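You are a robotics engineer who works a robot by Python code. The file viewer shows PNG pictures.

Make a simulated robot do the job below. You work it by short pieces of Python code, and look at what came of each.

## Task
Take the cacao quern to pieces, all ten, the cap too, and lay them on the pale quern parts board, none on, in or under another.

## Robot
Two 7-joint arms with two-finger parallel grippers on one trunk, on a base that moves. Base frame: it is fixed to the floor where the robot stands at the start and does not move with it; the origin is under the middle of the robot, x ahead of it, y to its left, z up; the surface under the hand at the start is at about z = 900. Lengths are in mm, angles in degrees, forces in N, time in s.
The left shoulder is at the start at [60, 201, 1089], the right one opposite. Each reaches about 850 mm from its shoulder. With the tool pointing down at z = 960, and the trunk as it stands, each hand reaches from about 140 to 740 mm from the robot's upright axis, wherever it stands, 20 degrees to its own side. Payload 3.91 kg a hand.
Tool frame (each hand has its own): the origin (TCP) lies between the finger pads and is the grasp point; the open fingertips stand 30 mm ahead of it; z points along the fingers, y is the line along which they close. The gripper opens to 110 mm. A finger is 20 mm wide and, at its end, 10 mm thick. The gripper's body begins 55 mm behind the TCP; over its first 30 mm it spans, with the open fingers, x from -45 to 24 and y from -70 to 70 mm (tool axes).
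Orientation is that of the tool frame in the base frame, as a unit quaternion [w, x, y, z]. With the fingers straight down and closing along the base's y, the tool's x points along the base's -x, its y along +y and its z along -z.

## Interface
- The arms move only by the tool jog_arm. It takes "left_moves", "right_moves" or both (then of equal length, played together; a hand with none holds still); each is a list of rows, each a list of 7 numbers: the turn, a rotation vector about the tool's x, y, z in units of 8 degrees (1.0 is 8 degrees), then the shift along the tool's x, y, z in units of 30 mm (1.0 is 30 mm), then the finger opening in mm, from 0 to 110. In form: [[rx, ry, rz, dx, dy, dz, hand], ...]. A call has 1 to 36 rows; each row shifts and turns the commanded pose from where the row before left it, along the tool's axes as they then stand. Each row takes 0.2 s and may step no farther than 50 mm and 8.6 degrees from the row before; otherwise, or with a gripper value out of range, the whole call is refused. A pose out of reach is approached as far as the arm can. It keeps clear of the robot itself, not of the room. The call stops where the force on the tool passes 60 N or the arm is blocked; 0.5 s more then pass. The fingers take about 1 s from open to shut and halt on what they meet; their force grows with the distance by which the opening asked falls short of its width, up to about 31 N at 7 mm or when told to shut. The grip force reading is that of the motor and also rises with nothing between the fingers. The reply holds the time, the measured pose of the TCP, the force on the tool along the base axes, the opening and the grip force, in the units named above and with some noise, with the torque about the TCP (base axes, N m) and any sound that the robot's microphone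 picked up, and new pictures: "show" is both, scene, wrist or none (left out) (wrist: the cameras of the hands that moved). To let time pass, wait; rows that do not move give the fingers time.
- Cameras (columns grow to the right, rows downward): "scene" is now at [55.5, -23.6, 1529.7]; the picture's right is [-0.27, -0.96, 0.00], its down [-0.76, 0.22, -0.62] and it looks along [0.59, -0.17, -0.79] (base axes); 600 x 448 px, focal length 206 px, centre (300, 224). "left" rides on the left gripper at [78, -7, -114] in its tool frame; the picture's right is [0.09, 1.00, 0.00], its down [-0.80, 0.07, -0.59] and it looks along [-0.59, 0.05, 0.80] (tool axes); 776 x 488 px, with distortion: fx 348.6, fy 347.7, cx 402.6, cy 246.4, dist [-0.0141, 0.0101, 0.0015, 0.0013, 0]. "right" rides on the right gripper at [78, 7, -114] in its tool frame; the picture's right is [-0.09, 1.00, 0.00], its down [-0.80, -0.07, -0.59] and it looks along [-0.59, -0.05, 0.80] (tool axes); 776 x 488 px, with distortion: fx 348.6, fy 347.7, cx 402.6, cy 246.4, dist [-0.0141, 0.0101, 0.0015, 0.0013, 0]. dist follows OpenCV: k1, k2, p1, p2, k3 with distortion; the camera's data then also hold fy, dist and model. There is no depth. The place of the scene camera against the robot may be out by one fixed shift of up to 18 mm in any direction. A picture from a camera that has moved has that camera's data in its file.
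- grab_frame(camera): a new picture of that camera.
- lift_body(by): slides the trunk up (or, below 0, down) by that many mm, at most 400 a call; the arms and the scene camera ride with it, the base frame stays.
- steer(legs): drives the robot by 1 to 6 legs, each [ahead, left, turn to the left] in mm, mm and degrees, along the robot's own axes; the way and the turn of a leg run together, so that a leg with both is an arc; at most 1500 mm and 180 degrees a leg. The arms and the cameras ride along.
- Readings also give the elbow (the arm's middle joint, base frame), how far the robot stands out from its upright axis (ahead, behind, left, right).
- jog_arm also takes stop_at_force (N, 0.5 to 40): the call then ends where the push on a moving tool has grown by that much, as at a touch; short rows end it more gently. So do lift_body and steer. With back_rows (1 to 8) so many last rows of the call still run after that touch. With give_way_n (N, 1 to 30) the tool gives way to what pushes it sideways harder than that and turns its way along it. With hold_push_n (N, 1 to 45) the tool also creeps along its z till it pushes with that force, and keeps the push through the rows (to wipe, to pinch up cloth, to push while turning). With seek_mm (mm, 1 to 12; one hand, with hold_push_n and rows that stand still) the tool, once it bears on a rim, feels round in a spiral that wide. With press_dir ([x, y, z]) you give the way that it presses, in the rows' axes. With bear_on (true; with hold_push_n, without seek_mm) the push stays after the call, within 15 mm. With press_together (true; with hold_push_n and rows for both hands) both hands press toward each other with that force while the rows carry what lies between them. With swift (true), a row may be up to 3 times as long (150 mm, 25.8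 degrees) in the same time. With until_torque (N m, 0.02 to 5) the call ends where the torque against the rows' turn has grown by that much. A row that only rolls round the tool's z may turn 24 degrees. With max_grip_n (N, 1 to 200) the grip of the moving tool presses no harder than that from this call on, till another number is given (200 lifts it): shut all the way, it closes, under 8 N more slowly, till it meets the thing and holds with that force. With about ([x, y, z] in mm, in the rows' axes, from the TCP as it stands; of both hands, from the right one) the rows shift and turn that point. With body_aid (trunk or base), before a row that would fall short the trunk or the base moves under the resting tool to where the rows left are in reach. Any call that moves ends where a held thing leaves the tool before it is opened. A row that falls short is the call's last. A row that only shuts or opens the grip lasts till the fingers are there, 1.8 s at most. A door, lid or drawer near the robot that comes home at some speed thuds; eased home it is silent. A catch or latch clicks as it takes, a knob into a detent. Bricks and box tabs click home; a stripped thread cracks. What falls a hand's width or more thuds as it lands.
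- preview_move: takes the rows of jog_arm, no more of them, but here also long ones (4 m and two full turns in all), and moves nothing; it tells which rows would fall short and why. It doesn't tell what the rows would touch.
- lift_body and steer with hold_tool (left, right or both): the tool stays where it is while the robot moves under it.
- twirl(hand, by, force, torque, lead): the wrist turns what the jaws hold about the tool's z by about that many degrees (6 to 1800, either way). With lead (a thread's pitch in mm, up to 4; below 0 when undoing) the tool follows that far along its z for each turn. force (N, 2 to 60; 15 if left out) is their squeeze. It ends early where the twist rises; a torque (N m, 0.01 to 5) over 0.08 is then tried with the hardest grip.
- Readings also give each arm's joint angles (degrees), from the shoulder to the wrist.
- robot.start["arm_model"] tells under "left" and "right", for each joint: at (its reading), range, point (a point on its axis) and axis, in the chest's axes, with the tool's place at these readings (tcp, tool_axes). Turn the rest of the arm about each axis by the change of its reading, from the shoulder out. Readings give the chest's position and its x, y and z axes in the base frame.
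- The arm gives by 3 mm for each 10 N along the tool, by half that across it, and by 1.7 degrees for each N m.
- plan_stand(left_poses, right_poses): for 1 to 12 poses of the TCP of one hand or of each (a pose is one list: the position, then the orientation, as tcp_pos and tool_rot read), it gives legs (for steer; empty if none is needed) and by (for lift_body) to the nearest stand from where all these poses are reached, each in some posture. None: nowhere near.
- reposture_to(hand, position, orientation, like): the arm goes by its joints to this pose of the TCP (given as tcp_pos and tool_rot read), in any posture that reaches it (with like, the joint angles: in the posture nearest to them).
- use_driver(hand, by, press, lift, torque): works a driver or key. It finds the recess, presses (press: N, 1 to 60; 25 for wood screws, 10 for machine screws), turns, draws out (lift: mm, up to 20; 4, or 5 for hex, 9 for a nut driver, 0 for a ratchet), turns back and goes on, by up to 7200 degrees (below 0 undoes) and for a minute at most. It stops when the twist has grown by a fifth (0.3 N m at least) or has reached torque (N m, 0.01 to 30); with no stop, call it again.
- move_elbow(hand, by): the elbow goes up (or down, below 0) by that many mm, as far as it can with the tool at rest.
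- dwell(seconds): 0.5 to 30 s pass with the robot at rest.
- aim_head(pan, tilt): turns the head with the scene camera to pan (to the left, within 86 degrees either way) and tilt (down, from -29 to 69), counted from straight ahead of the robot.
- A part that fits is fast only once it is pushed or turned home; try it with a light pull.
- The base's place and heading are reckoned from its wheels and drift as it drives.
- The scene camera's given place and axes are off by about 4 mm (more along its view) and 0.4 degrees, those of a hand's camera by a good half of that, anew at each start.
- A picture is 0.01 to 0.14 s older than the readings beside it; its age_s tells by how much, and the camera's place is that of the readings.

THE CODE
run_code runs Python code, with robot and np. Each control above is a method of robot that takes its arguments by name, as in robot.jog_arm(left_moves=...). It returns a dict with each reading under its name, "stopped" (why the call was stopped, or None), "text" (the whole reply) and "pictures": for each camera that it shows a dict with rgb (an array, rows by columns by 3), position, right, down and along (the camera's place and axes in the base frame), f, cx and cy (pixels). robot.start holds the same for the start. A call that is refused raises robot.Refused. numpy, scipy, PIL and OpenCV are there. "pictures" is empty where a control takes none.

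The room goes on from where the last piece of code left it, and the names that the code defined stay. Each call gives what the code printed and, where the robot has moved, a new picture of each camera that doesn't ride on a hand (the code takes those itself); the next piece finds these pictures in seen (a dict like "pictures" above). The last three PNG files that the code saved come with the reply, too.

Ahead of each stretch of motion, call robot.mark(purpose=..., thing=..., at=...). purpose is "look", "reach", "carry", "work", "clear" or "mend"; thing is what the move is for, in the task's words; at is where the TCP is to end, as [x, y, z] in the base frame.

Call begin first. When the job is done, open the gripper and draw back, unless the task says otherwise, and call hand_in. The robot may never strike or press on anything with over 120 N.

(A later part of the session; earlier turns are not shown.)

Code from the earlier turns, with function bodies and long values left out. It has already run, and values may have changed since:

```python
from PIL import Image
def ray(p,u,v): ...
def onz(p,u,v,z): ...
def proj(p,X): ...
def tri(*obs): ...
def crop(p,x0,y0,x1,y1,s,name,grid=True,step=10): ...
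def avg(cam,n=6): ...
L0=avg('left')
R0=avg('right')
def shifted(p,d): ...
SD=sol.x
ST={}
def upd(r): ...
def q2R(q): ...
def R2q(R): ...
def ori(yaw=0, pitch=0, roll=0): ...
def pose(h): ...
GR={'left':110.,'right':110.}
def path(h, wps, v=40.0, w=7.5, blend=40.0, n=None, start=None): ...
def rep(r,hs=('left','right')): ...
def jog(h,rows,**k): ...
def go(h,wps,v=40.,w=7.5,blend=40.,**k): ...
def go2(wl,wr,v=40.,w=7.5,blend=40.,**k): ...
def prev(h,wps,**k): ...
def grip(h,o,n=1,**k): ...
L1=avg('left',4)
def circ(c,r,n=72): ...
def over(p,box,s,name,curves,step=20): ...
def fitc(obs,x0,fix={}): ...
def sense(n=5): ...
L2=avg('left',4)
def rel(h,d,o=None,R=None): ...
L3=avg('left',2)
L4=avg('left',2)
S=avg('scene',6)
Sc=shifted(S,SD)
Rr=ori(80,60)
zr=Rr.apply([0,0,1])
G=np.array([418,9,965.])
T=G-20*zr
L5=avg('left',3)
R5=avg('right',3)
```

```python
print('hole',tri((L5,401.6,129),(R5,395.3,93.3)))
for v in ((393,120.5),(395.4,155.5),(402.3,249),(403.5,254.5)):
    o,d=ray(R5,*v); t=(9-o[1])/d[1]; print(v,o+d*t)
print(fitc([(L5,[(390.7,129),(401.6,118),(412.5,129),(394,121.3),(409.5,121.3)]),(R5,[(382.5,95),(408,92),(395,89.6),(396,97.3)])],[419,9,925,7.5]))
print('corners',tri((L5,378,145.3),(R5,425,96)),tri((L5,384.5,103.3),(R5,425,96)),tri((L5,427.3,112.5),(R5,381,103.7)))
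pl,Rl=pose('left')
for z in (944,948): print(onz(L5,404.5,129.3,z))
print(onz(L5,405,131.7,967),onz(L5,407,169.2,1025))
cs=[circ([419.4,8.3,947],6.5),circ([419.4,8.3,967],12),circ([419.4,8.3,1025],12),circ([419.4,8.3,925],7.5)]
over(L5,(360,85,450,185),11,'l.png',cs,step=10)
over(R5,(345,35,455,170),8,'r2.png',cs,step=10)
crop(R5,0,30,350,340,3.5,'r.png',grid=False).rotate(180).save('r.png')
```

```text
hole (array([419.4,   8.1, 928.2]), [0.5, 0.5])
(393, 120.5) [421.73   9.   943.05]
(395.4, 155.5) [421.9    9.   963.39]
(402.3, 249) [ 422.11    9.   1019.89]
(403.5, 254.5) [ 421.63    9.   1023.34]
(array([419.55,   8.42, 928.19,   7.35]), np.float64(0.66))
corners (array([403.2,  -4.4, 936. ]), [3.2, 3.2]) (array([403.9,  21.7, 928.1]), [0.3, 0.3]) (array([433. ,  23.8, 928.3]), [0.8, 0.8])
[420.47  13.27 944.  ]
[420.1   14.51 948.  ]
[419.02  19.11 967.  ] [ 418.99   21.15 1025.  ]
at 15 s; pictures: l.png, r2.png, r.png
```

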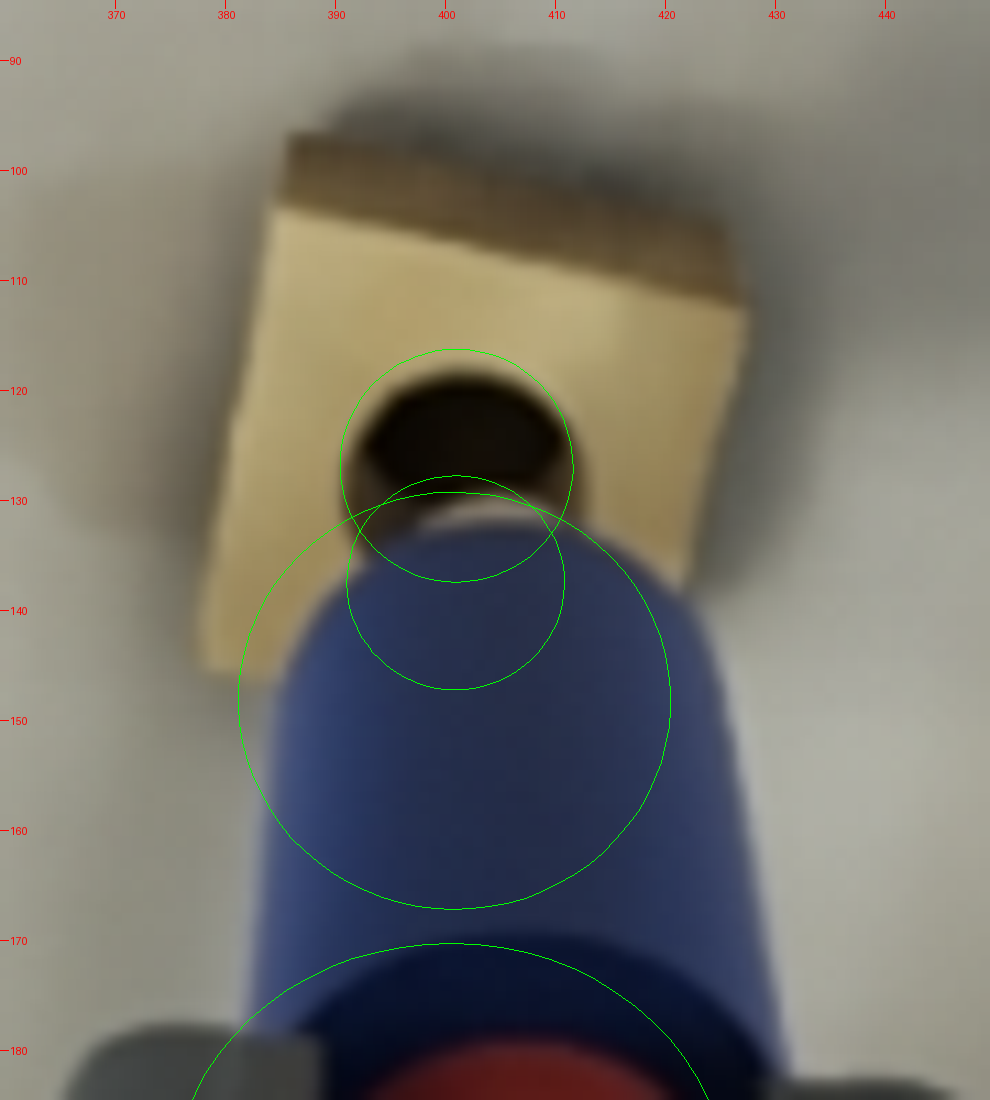

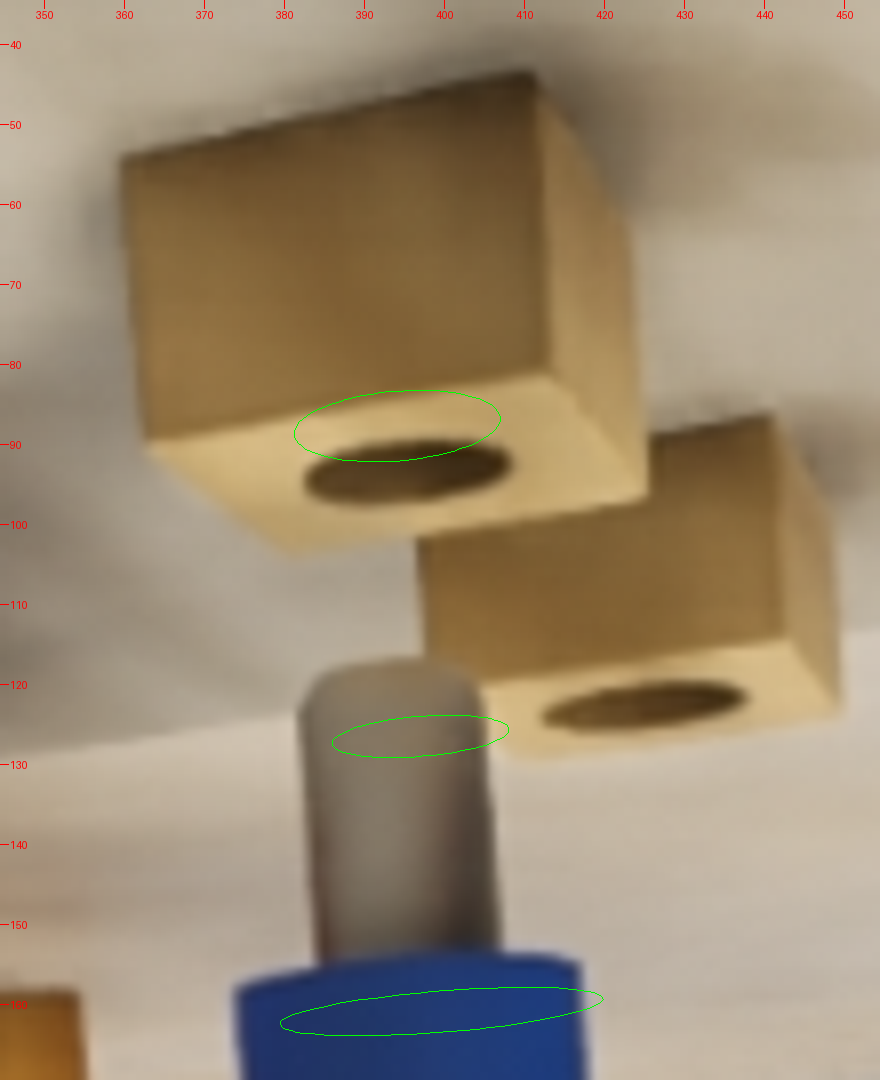

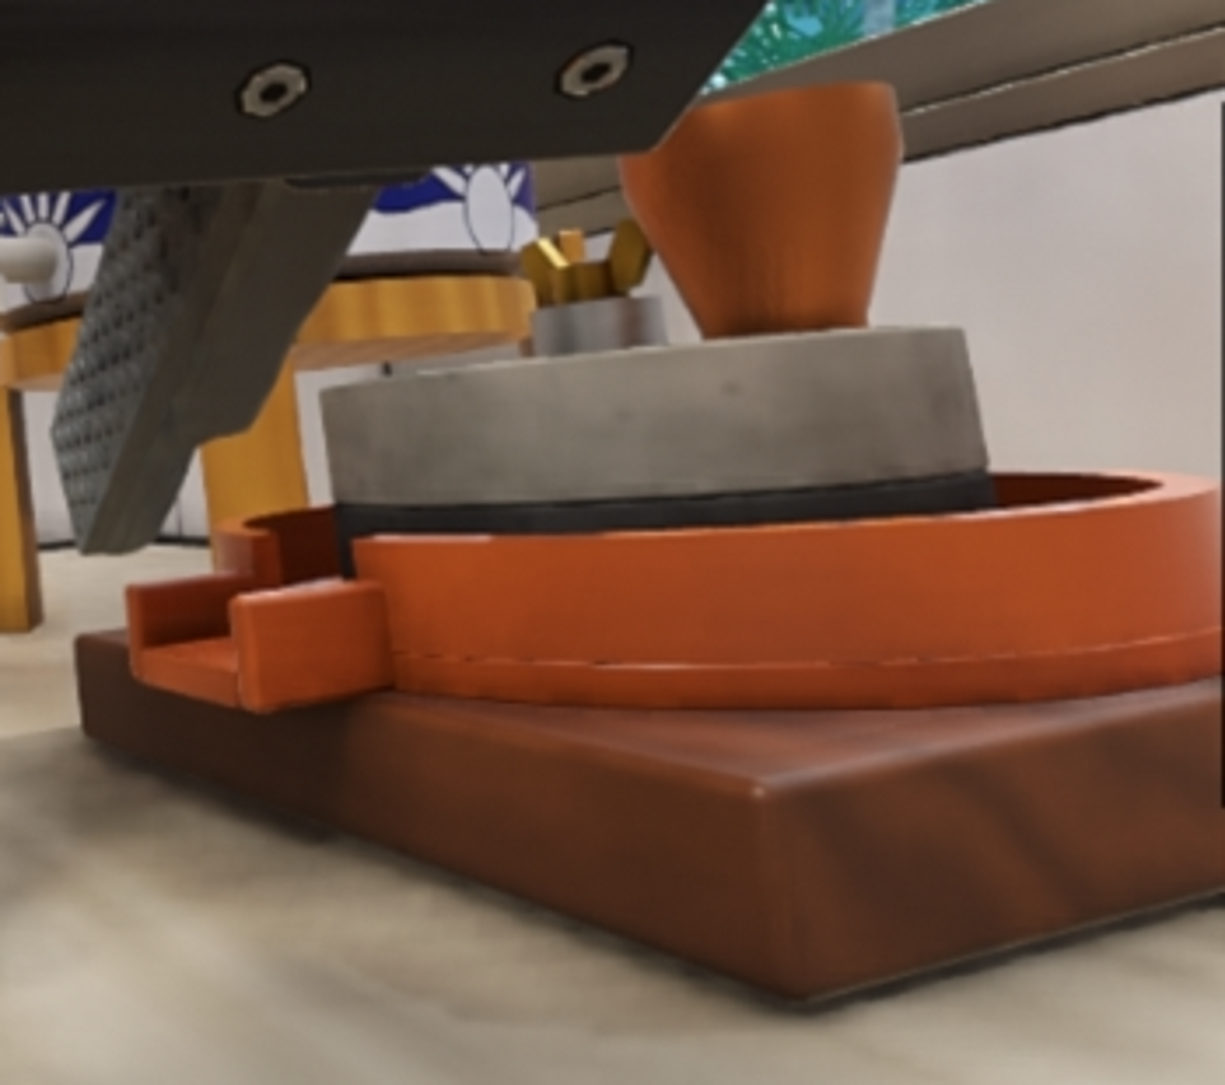

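```python
def brow(h,d,o=None,rv=(0,0,0)):
    R=pose(h)[1]; return [float(x) for x in (*(R.inv().apply(rv)/8),*(R.inv().apply(d)/30),GR[h] if o is None else o)]
rows=[brow('left',[-1.3,.9,-4]),brow('left',[-.8,.5,-5])]+[brow('left',[0,0,-3.5])]*7+[brow('left',[0,0,-1.5])]*2
r=jog('left',rows,stop_at_force=4)
R6=avg('right',3)
crop(R6,300,30,520,290,4,'r2.png',step=20)
```

```text
STOPPED: stopped in row 11 (left hand): the force on the tool changed by as much as was asked; the commanded pose now lies on the row's line, as far along as the tool got
left t 18.2 [ 419.3   10.  1025.3] ypr [-79.7   0.2  -0. ] F [-0.2, -0.2, -1.0] T [-0.04, -0.01, 0.03] open 16.8 gf 30.8 J [-23.9, 35.0, 12.0, 97.7, -26.5, 62.4, -29.8]
  > left joints allow a turn about the tool's z of: [160.0, -270.0]
  > stopped in row 11 (left hand): the force on the tool changed by as much as was asked; the commanded pose now lies on the row's line, as far along as the tool got
at 18 s; pictures: scene, r2.png
```

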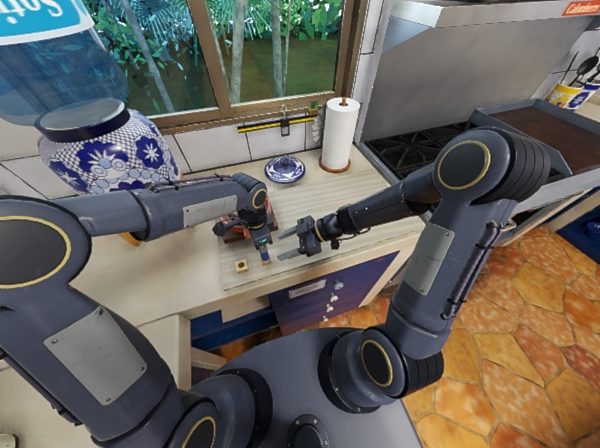

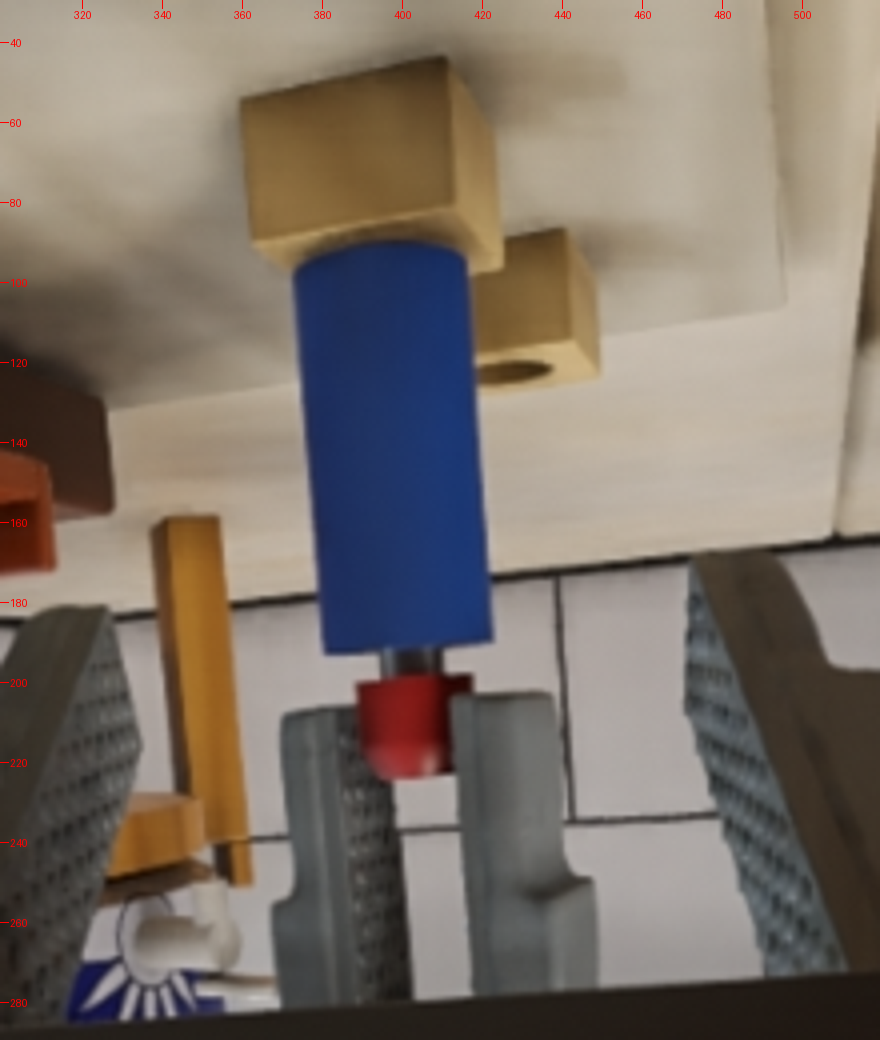

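```python
def intool(p,h,u,v,z=30,ps=None):
    pt,R=ps or pose(h); o,d=ray(p,u,v); o=R.inv().apply(o-pt); d=R.inv().apply(d); return o+d*(z-o[2])/d[2]
cs=np.array([intool(R6,'right',*uv) for uv in [(326,181),(335,216),(472,168),(470.5,207)]]); print(cs,cs.mean(0))
def ony(p,u,v,y):
    o,d=ray(p,u,v); return o+d*(y-o[1])/d[1]
print([ony(R6,*v,8.4) for v in ((394.6,95),(401.5,191),(403,199),(404.5,223),(403,204))])
print('board',ony(R6,411,43.5,-7),ony(R6,359,54,-5.5))
bias=cs.mean(0); bias[2]=0
G=ony(R6,399.6,165,8.4); print(G)
T=G-18*zr-Rr.apply(bias); print(T)
```

```text
[[ 14.89 -35.17  30.  ]
 [ -3.78 -34.87  30.  ]
 [ 15.36  30.35  30.  ]
 [ -4.53  30.22  30.  ]] [ 5.48 -2.37 30.  ]
[array([419.46,   8.4 , 928.94]), array([419.69,   8.4 , 984.67]), array([419.15,   8.4 , 989.5 ]), array([ 419.35,    8.4 , 1003.99]), array([419.38,   8.4 , 992.49])]
board [405.1   -7.   909.11] [434.54  -5.5  908.86]
[419.64   8.4  969.26]
[415.08  -3.84 983.01]
at 18 s; pictures: none, as the robot has not moved
```

```python
T[2]=980
robot.mark(purpose='reach',thing='blue handle grip',at=T.tolist())
r=go('right',[(T,Rr,44)],v=25)
R7=avg('right',2);L7=avg('left',2)
crop(R7,280,60,540,290,4,'r2.png',step=20)
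crop(L7,280,60,540,290,4,'l.png',step=20)
print(ST['left_ft_force'],ST['left_tcp_pos'])
```

```text
right t 19.6 [416.9  -4.5 979.4] ypr [80.1 60.2 -0.3] F [-0.6, 0.2, 0.1] T [0.0, -0.01, 0.04] open 44.4 gf 0.1 J [-2.6, 36.4, 0.7, 120.4, 78.4, 39.0, -149.2]
  > right joints allow a turn about the tool's z of: [320.0, -150.0]
[0.2, 0.0, -0.8] [419.3, 10.2, 1025.4]
at 20 s; pictures: scene, r2.png, l.png
```

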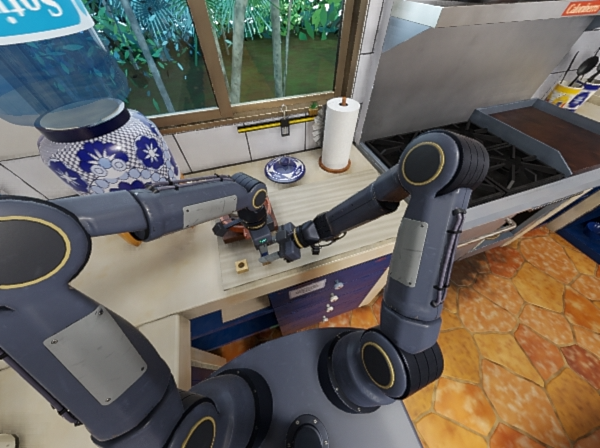

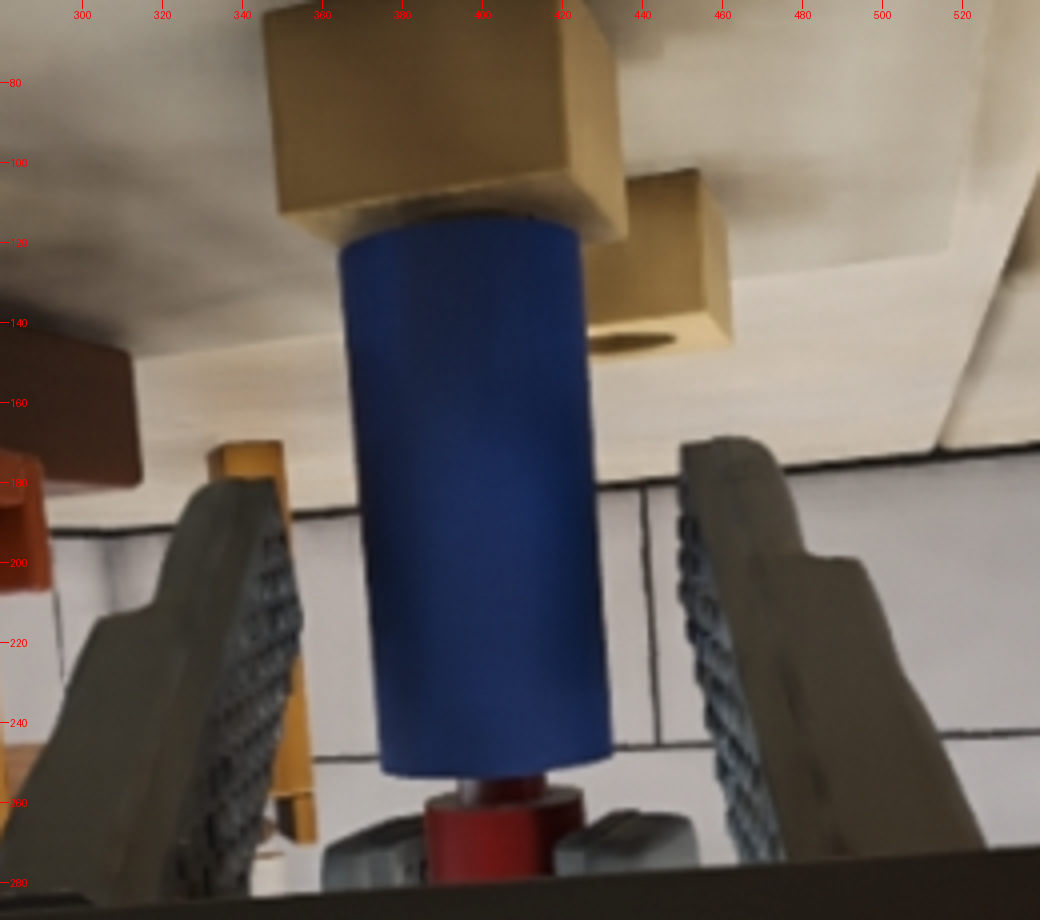

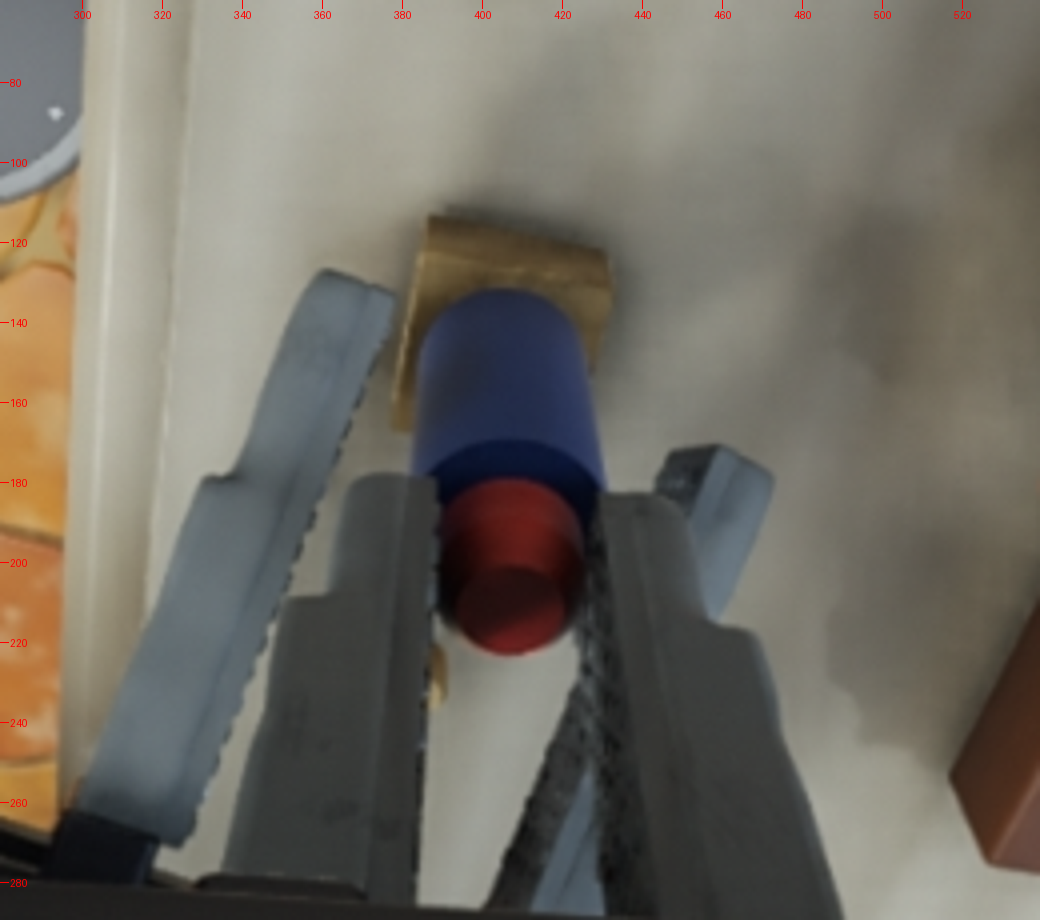

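```python
r=grip('right',0); rep(r,('left',))
robot.mark(purpose='work',thing='cap',at=[419.3,10,1046])
r=jog('left',[brow('left',[0,0,-0+2.5])]*8,stop_at_force=35); rep(r,('right',))
R7=avg('right',2);L7=avg('left',2)
crop(R7,280,60,540,290,4,'r2.png',step=20)
crop(L7,280,60,540,290,4,'l.png',step=20)
```

```text
right t 20.7 [416.7  -4.3 979.1] ypr [80.2 60.3 -0.2] F [-0.1, -0.9, -0.4] T [-0.03, -0.02, 0.02] open 24.9 gf 31.0 J [-2.6, 36.4, 0.8, 120.4, 78.4, 39.0, -149.2]
  > right joints allow a turn about the tool's z of: [320.0, -150.0]
left t 20.7 [ 419.3   10.1 1025.4] ypr [-79.7   0.2  -0. ] F [0.8, 0.7, -0.6] T [0.0, 0.03, 0.0] open 16.8 gf 31.2 J [-23.9, 34.9, 12.0, 97.7, -26.5, 62.4, -29.8]
  > right joints allow a turn about the tool's z of: [320.0, -150.0]
left t 22.7 [ 418.     9.9 1046.5] ypr [-79.7   0.2  -0. ] F [0.1, 0.2, 0.5] T [-0.03, 0.01, 0.01] open 16.8 gf 30.9 J [-24.3, 33.3, 12.6, 96.0, -25.6, 65.6, -30.5]
  > left joints allow a turn about the tool's z of: [170.0, -270.0]
  > heard: pop
right t 22.7 [416.7  -4.3 979.4] ypr [79.9 59.9  0.1] F [0.3, -0.2, 0.0] T [0.02, -0.01, 0.0] open 24.9 gf 30.9 J [-2.9, 36.3, 0.6, 120.3, 77.9, 38.9, -148.4]
  > left joints allow a turn about the tool's z of: [170.0, -270.0]
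  > heard: pop
at 23 s; pictures: scene, r2.png, l.png
```

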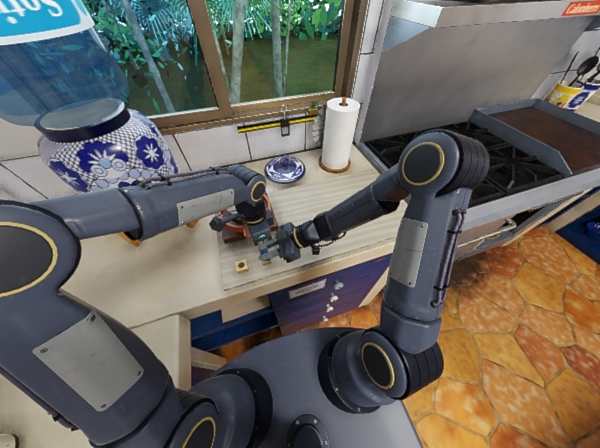

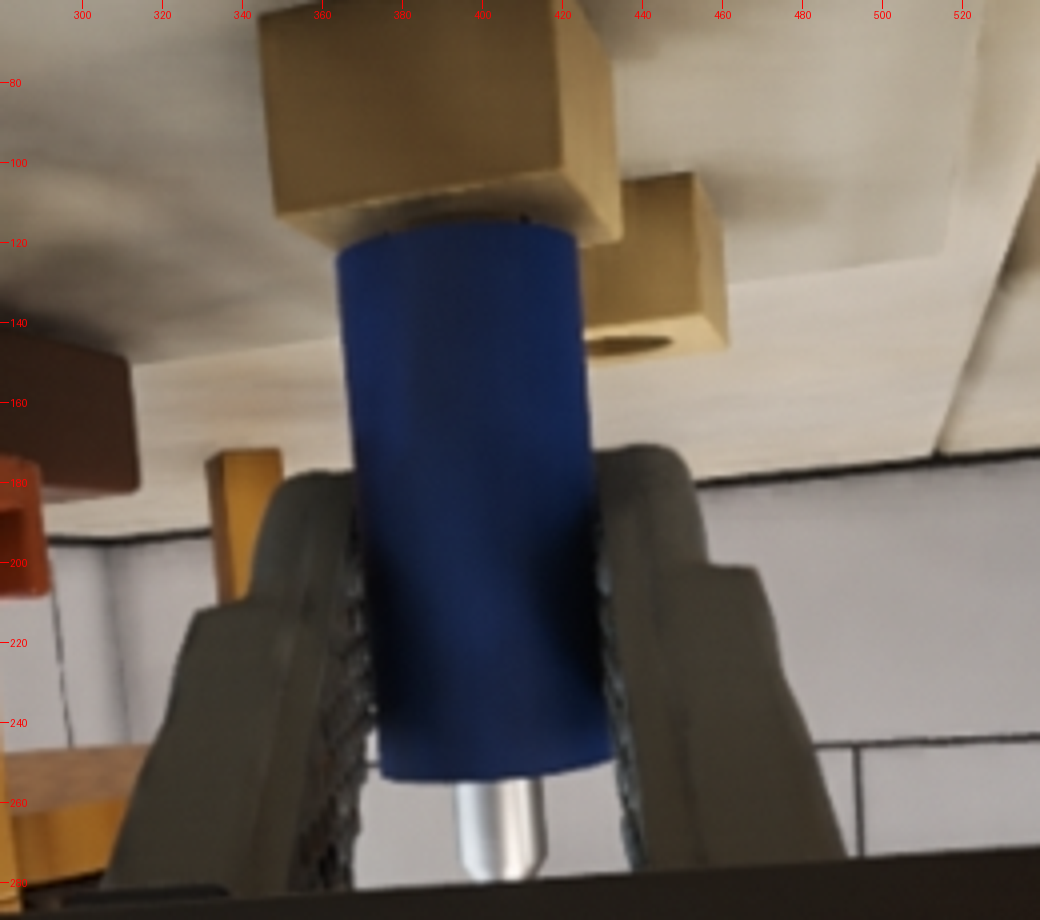

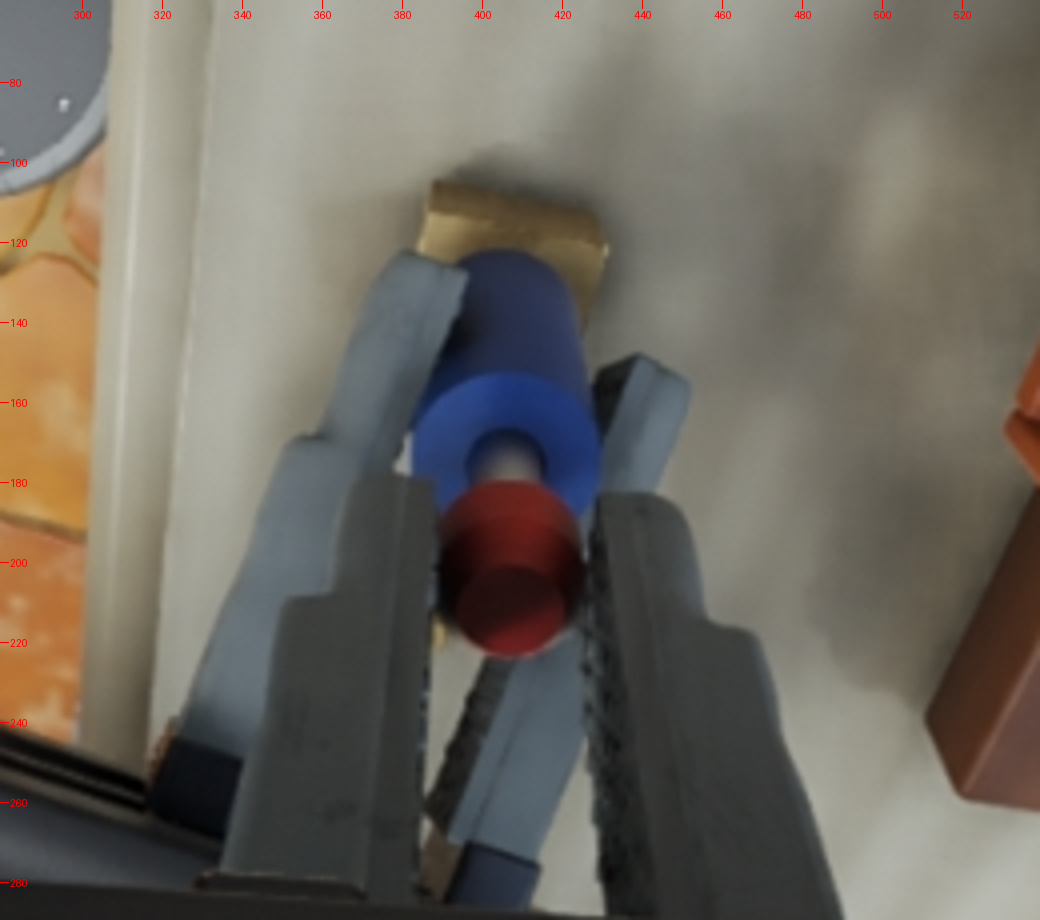

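```python
robot.mark(purpose='carry',thing='cap',at=[475,125,943])
r=go('left',[([428,35,1058],),([475,125,1035],),([475,125,953],)],v=35,blend=45)
print(ST['left_elbow'])
r=jog('left',[brow('left',[0,0,-2.5])]*7,stop_at_force=2.5)
L8=avg('left',2)
crop(L8,280,60,540,290,4,'l.png',step=20)
R8=avg('right',2);crop(R8,240,90,440,250,5,'r2.png',step=20)
```

```text
left t 24.9 [474.7 126.4 953.6] ypr [-79.7   0.2  -0. ] F [-1.4, -0.8, -0.3] T [-0.01, 0.0, -0.01] open 16.8 gf 31.0 J [-8.0, 38.2, 6.6, 98.3, -30.3, 52.4, -45.8]
  > left joints allow a turn about the tool's z of: [140.0, -290.0]
[265.4, 265.0, 1349.2]
STOPPED: stopped in row 5 (left hand): the force on the tool changed by as much as was asked; the commanded pose now lies on the row's line, as far along as the tool got
left t 26.5 [475.5 126.6 945.2] ypr [-79.7   0.2  -0. ] F [0.0, 0.2, 0.5] T [-0.01, 0.0, -0.02] open 16.8 gf 31.2 J [-7.9, 39.0, 6.3, 98.6, -30.7, 51.3, -45.5]
  > left joints allow a turn about the tool's z of: [140.0, -290.0]
  > stopped in row 5 (left hand): the force on the tool changed by as much as was asked; the commanded pose now lies on the row's line, as far along as the tool got
at 26 s; pictures: scene, l.png, r2.png
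```

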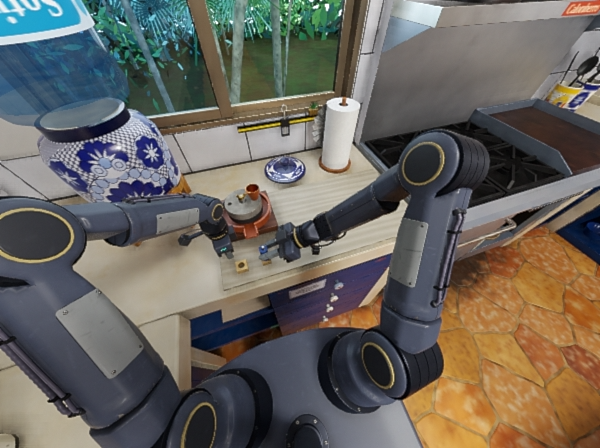

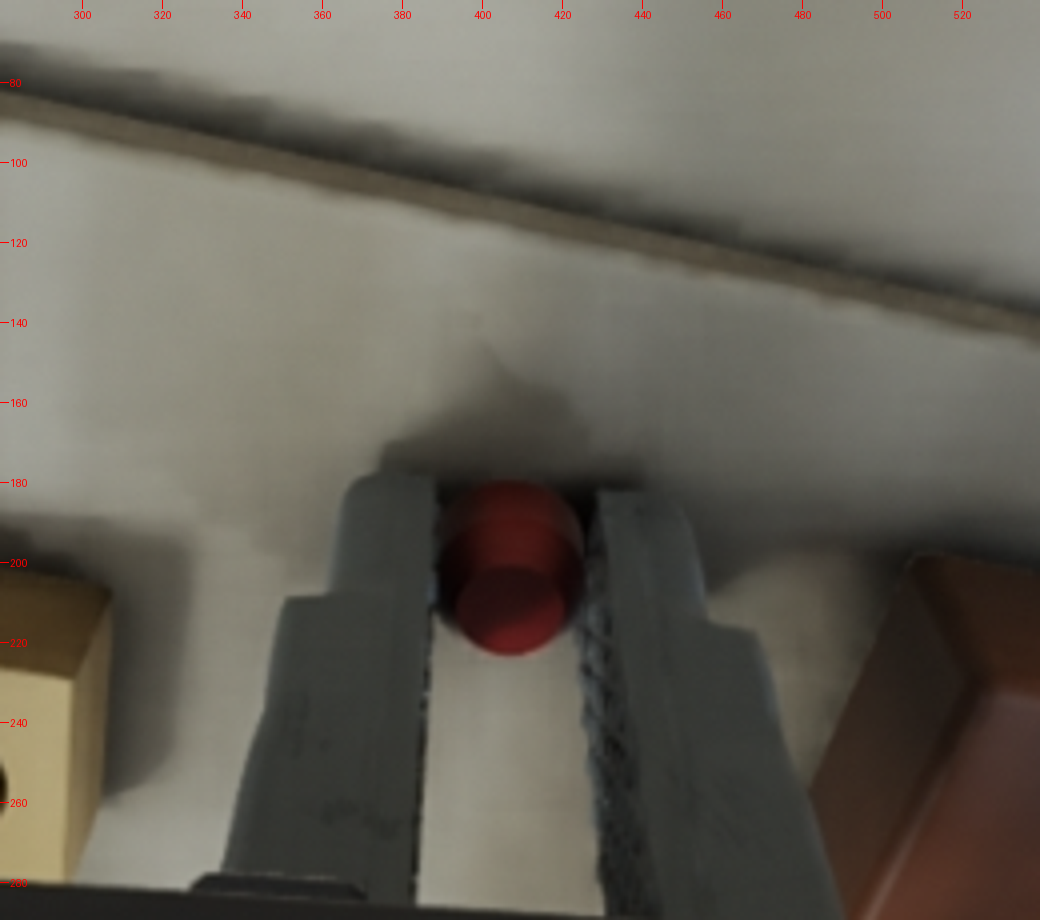

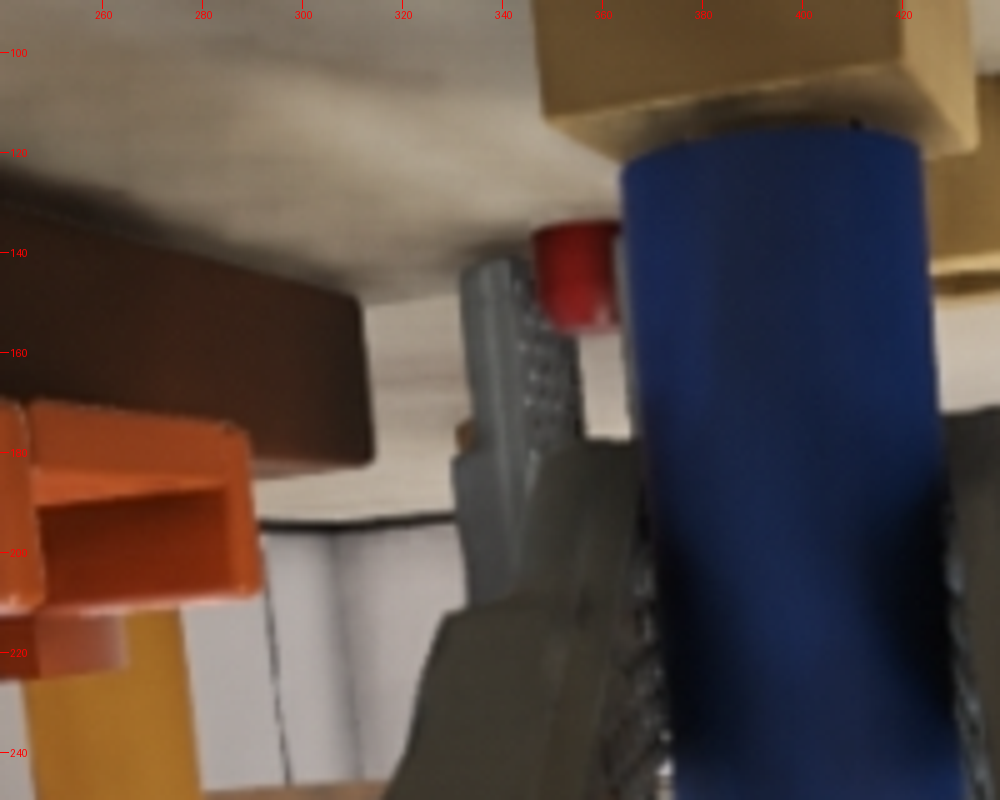

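```python
CAX={'left':np.array([[0.09,1,0],[-0.8,0.07,-0.59],[-0.59,0.05,0.8]]),'right':np.array([[-0.09,1,0],[-0.8,-0.07,-0.59],[-0.59,-0.05,0.8]])}
print('left fingers',np.array([intool(L8,'left',*uv) for uv in [(388,178.5),(429,182.3)]]))
CSH={'left':np.array([0.3,-2.0,0.5]),'right':np.array([-4.6,2.3,1.2])}
def cor(p,h):
    Rm=np.array([p['right'],p['down'],p['along']]).T@CAX[h]
    return shifted(p,Rm@CSH[h])
cL=lambda p:cor(p,'left'); cR=lambda p:cor(p,'right')
print('hopper',fitc([(cL(L1),[(228.3,188),(236,172),(256,165),(283,175),(244,217)]),(cL(L4),[(301,145),(283,175.5),(275,109),(294,124)])],[630,3,1058,26]))
print('peg',tri((cL(L0),236,123),(cR(R0),443.3,116.8),(cR(R5),341,23)))
print('sock1',tri((cL(L0),348.7,128.5),(cR(R0),565,101),(cR(R5),425,122.5)),'sock2',tri((cL(L0),287,126.5),(cR(R0),499.5,110.3),(cR(R5),395.3,93.3),(cL(L5),401.6,129)))
cs=[circ([632,2,1060],26),circ([632,2,1007],15),circ([629.5,46,1007],65),circ([629.5,46,980],65),circ([629.5,46,1020],14),circ([629.5,46,974],97),circ([629.5,46,936],97),circ([629.5,46,1030],8)]
over(cR(R5),(0,100,320,340),4,'r.png',cs)
over(cL(L4),(200,20,480,220),4,'l.png',cs)
crop(R5,300,0,400,60,10,'r2.png')
```

```text
left fingers [[ 8.11 -7.49 30.  ]
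 [ 7.85 11.09 30.  ]]
hopper (array([ 630.55,    3.83, 1053.87,   23.82]), np.float64(0.49))
peg (array([422.2, -58.8, 924.6]), [0.9, 1.2, 1.3])
sock1 (array([413.6,  89.2, 932.9]), [0.8, 0.7, 1.4]) sock2 (array([417.9,   9.8, 932.5]), [1.1, 0.7, 1.2, 0.6])
at 26 s; pictures: r.png, l.png, r2.png
```

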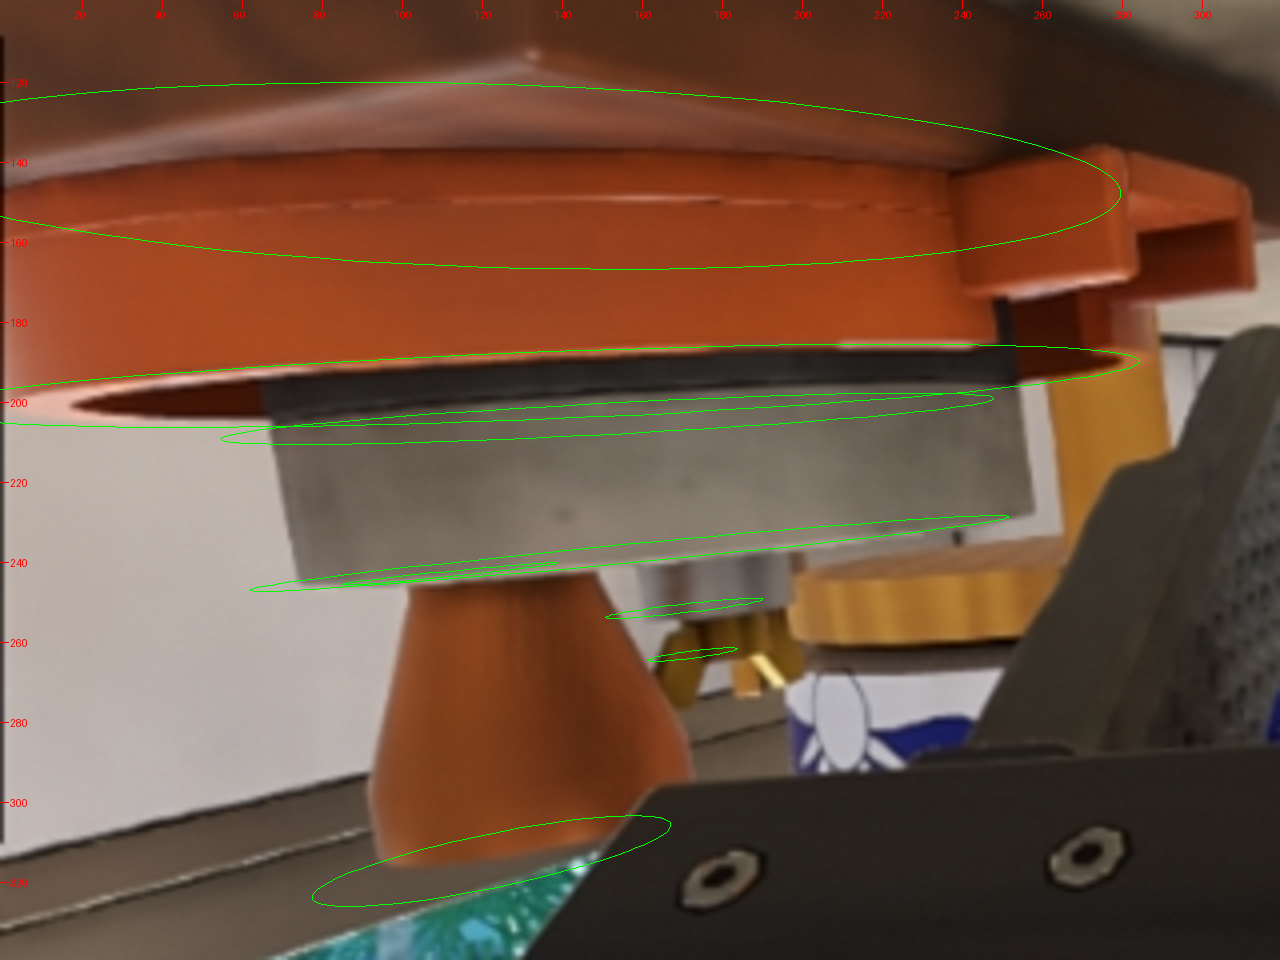

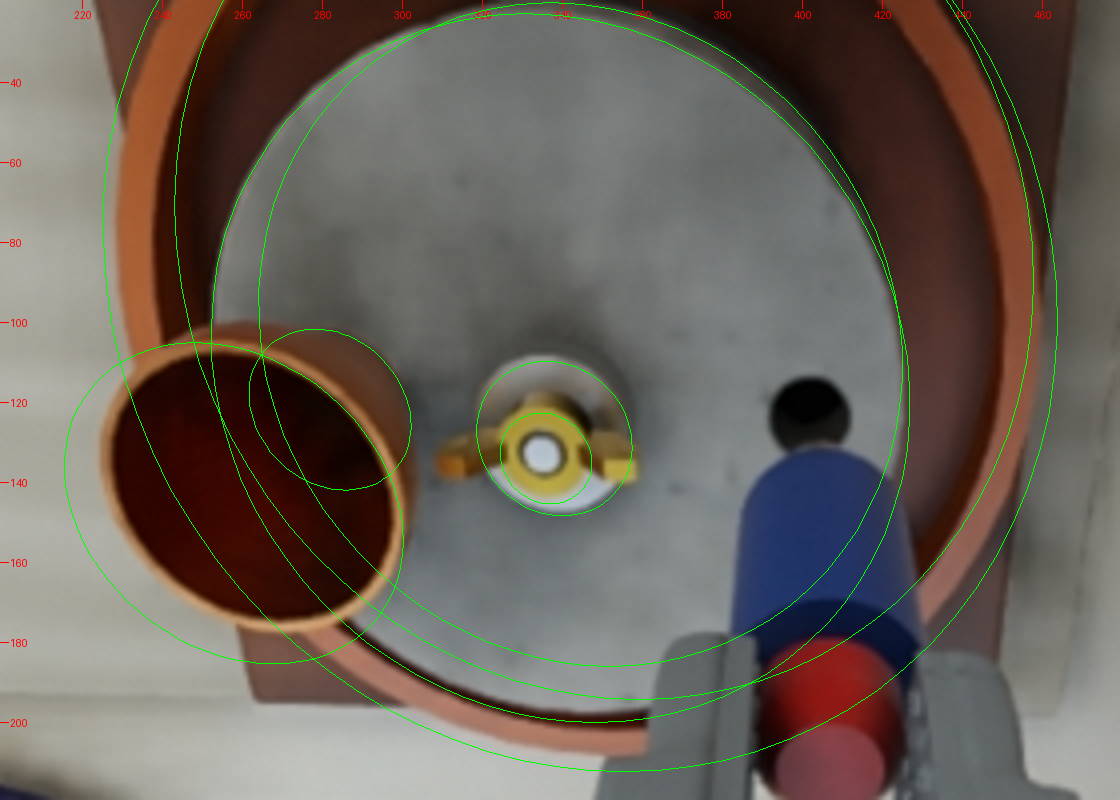

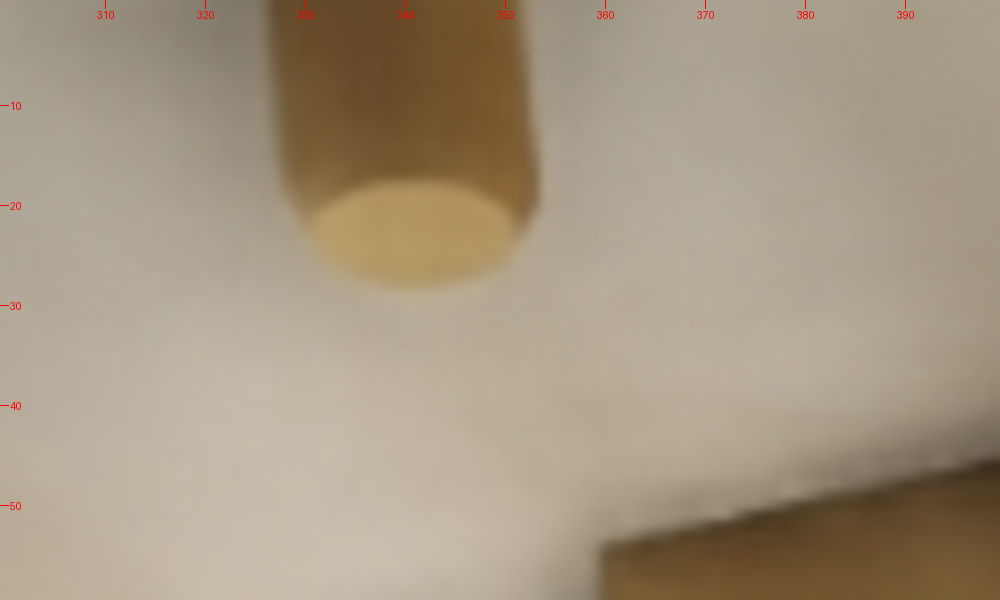

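```python
robot.mark(purpose='clear',thing='cap',at=[475,126,1000])
r=grip('left',32)
robot.mark(purpose='reach',thing='hopper',at=[630,4,1065])
wl=[([476,125,1075],None,40),([560,70,1125],None,66),([630,4,1112],None,76)]
wr=[rel('right',[0,0,78])]
r=go2(wl,wr,v=35,blend=50)
L9=avg('left',2);R9=avg('right',2)
over(cL(L9),(260,20,560,280),4,'l.png',[circ([630.5,3.8,1054],23.8),circ([629.5,46,1007],65),circ([629.5,46,1020],14)])
crop(R9,0,0,560,340,2.4,'r2.png',step=20)
```

```text
left t 27.2 [475.4 127.  945.1] ypr [-79.7   0.1  -0.1] F [-1.2, -0.2, 0.1] T [-0.03, -0.02, -0.01] open 32.0 gf 0.0 J [-7.9, 39.0, 6.3, 98.6, -30.7, 51.3, -45.5]
  > left joints allow a turn about the tool's z of: [140.0, -290.0]
left t 30.2 [ 628.7    1.9 1112.3] ypr [-80.2   0.1  -0.2] F [-0.4, -0.7, 0.6] T [0.0, 0.0, -0.02] open 75.0 gf 0.2 J [-23.8, 68.9, 9.4, 16.5, -27.1, 103.3, -56.5]
right t 30.2 [ 415.    -4.4 1056.5] ypr [79.9 59.9  0.1] F [0.8, 0.3, 0.8] T [0.0, -0.01, -0.03] open 24.9 gf 30.3 J [-8.7, 24.0, -0.8, 119.0, 66.2, 41.4, -127.5]
  > left joints allow a turn about the tool's z of: [110.0, -230.0]
  > right joints allow a turn about the tool's z of: [300.0, -50.0]
at 30 s; pictures: scene, l.png, r2.png
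```

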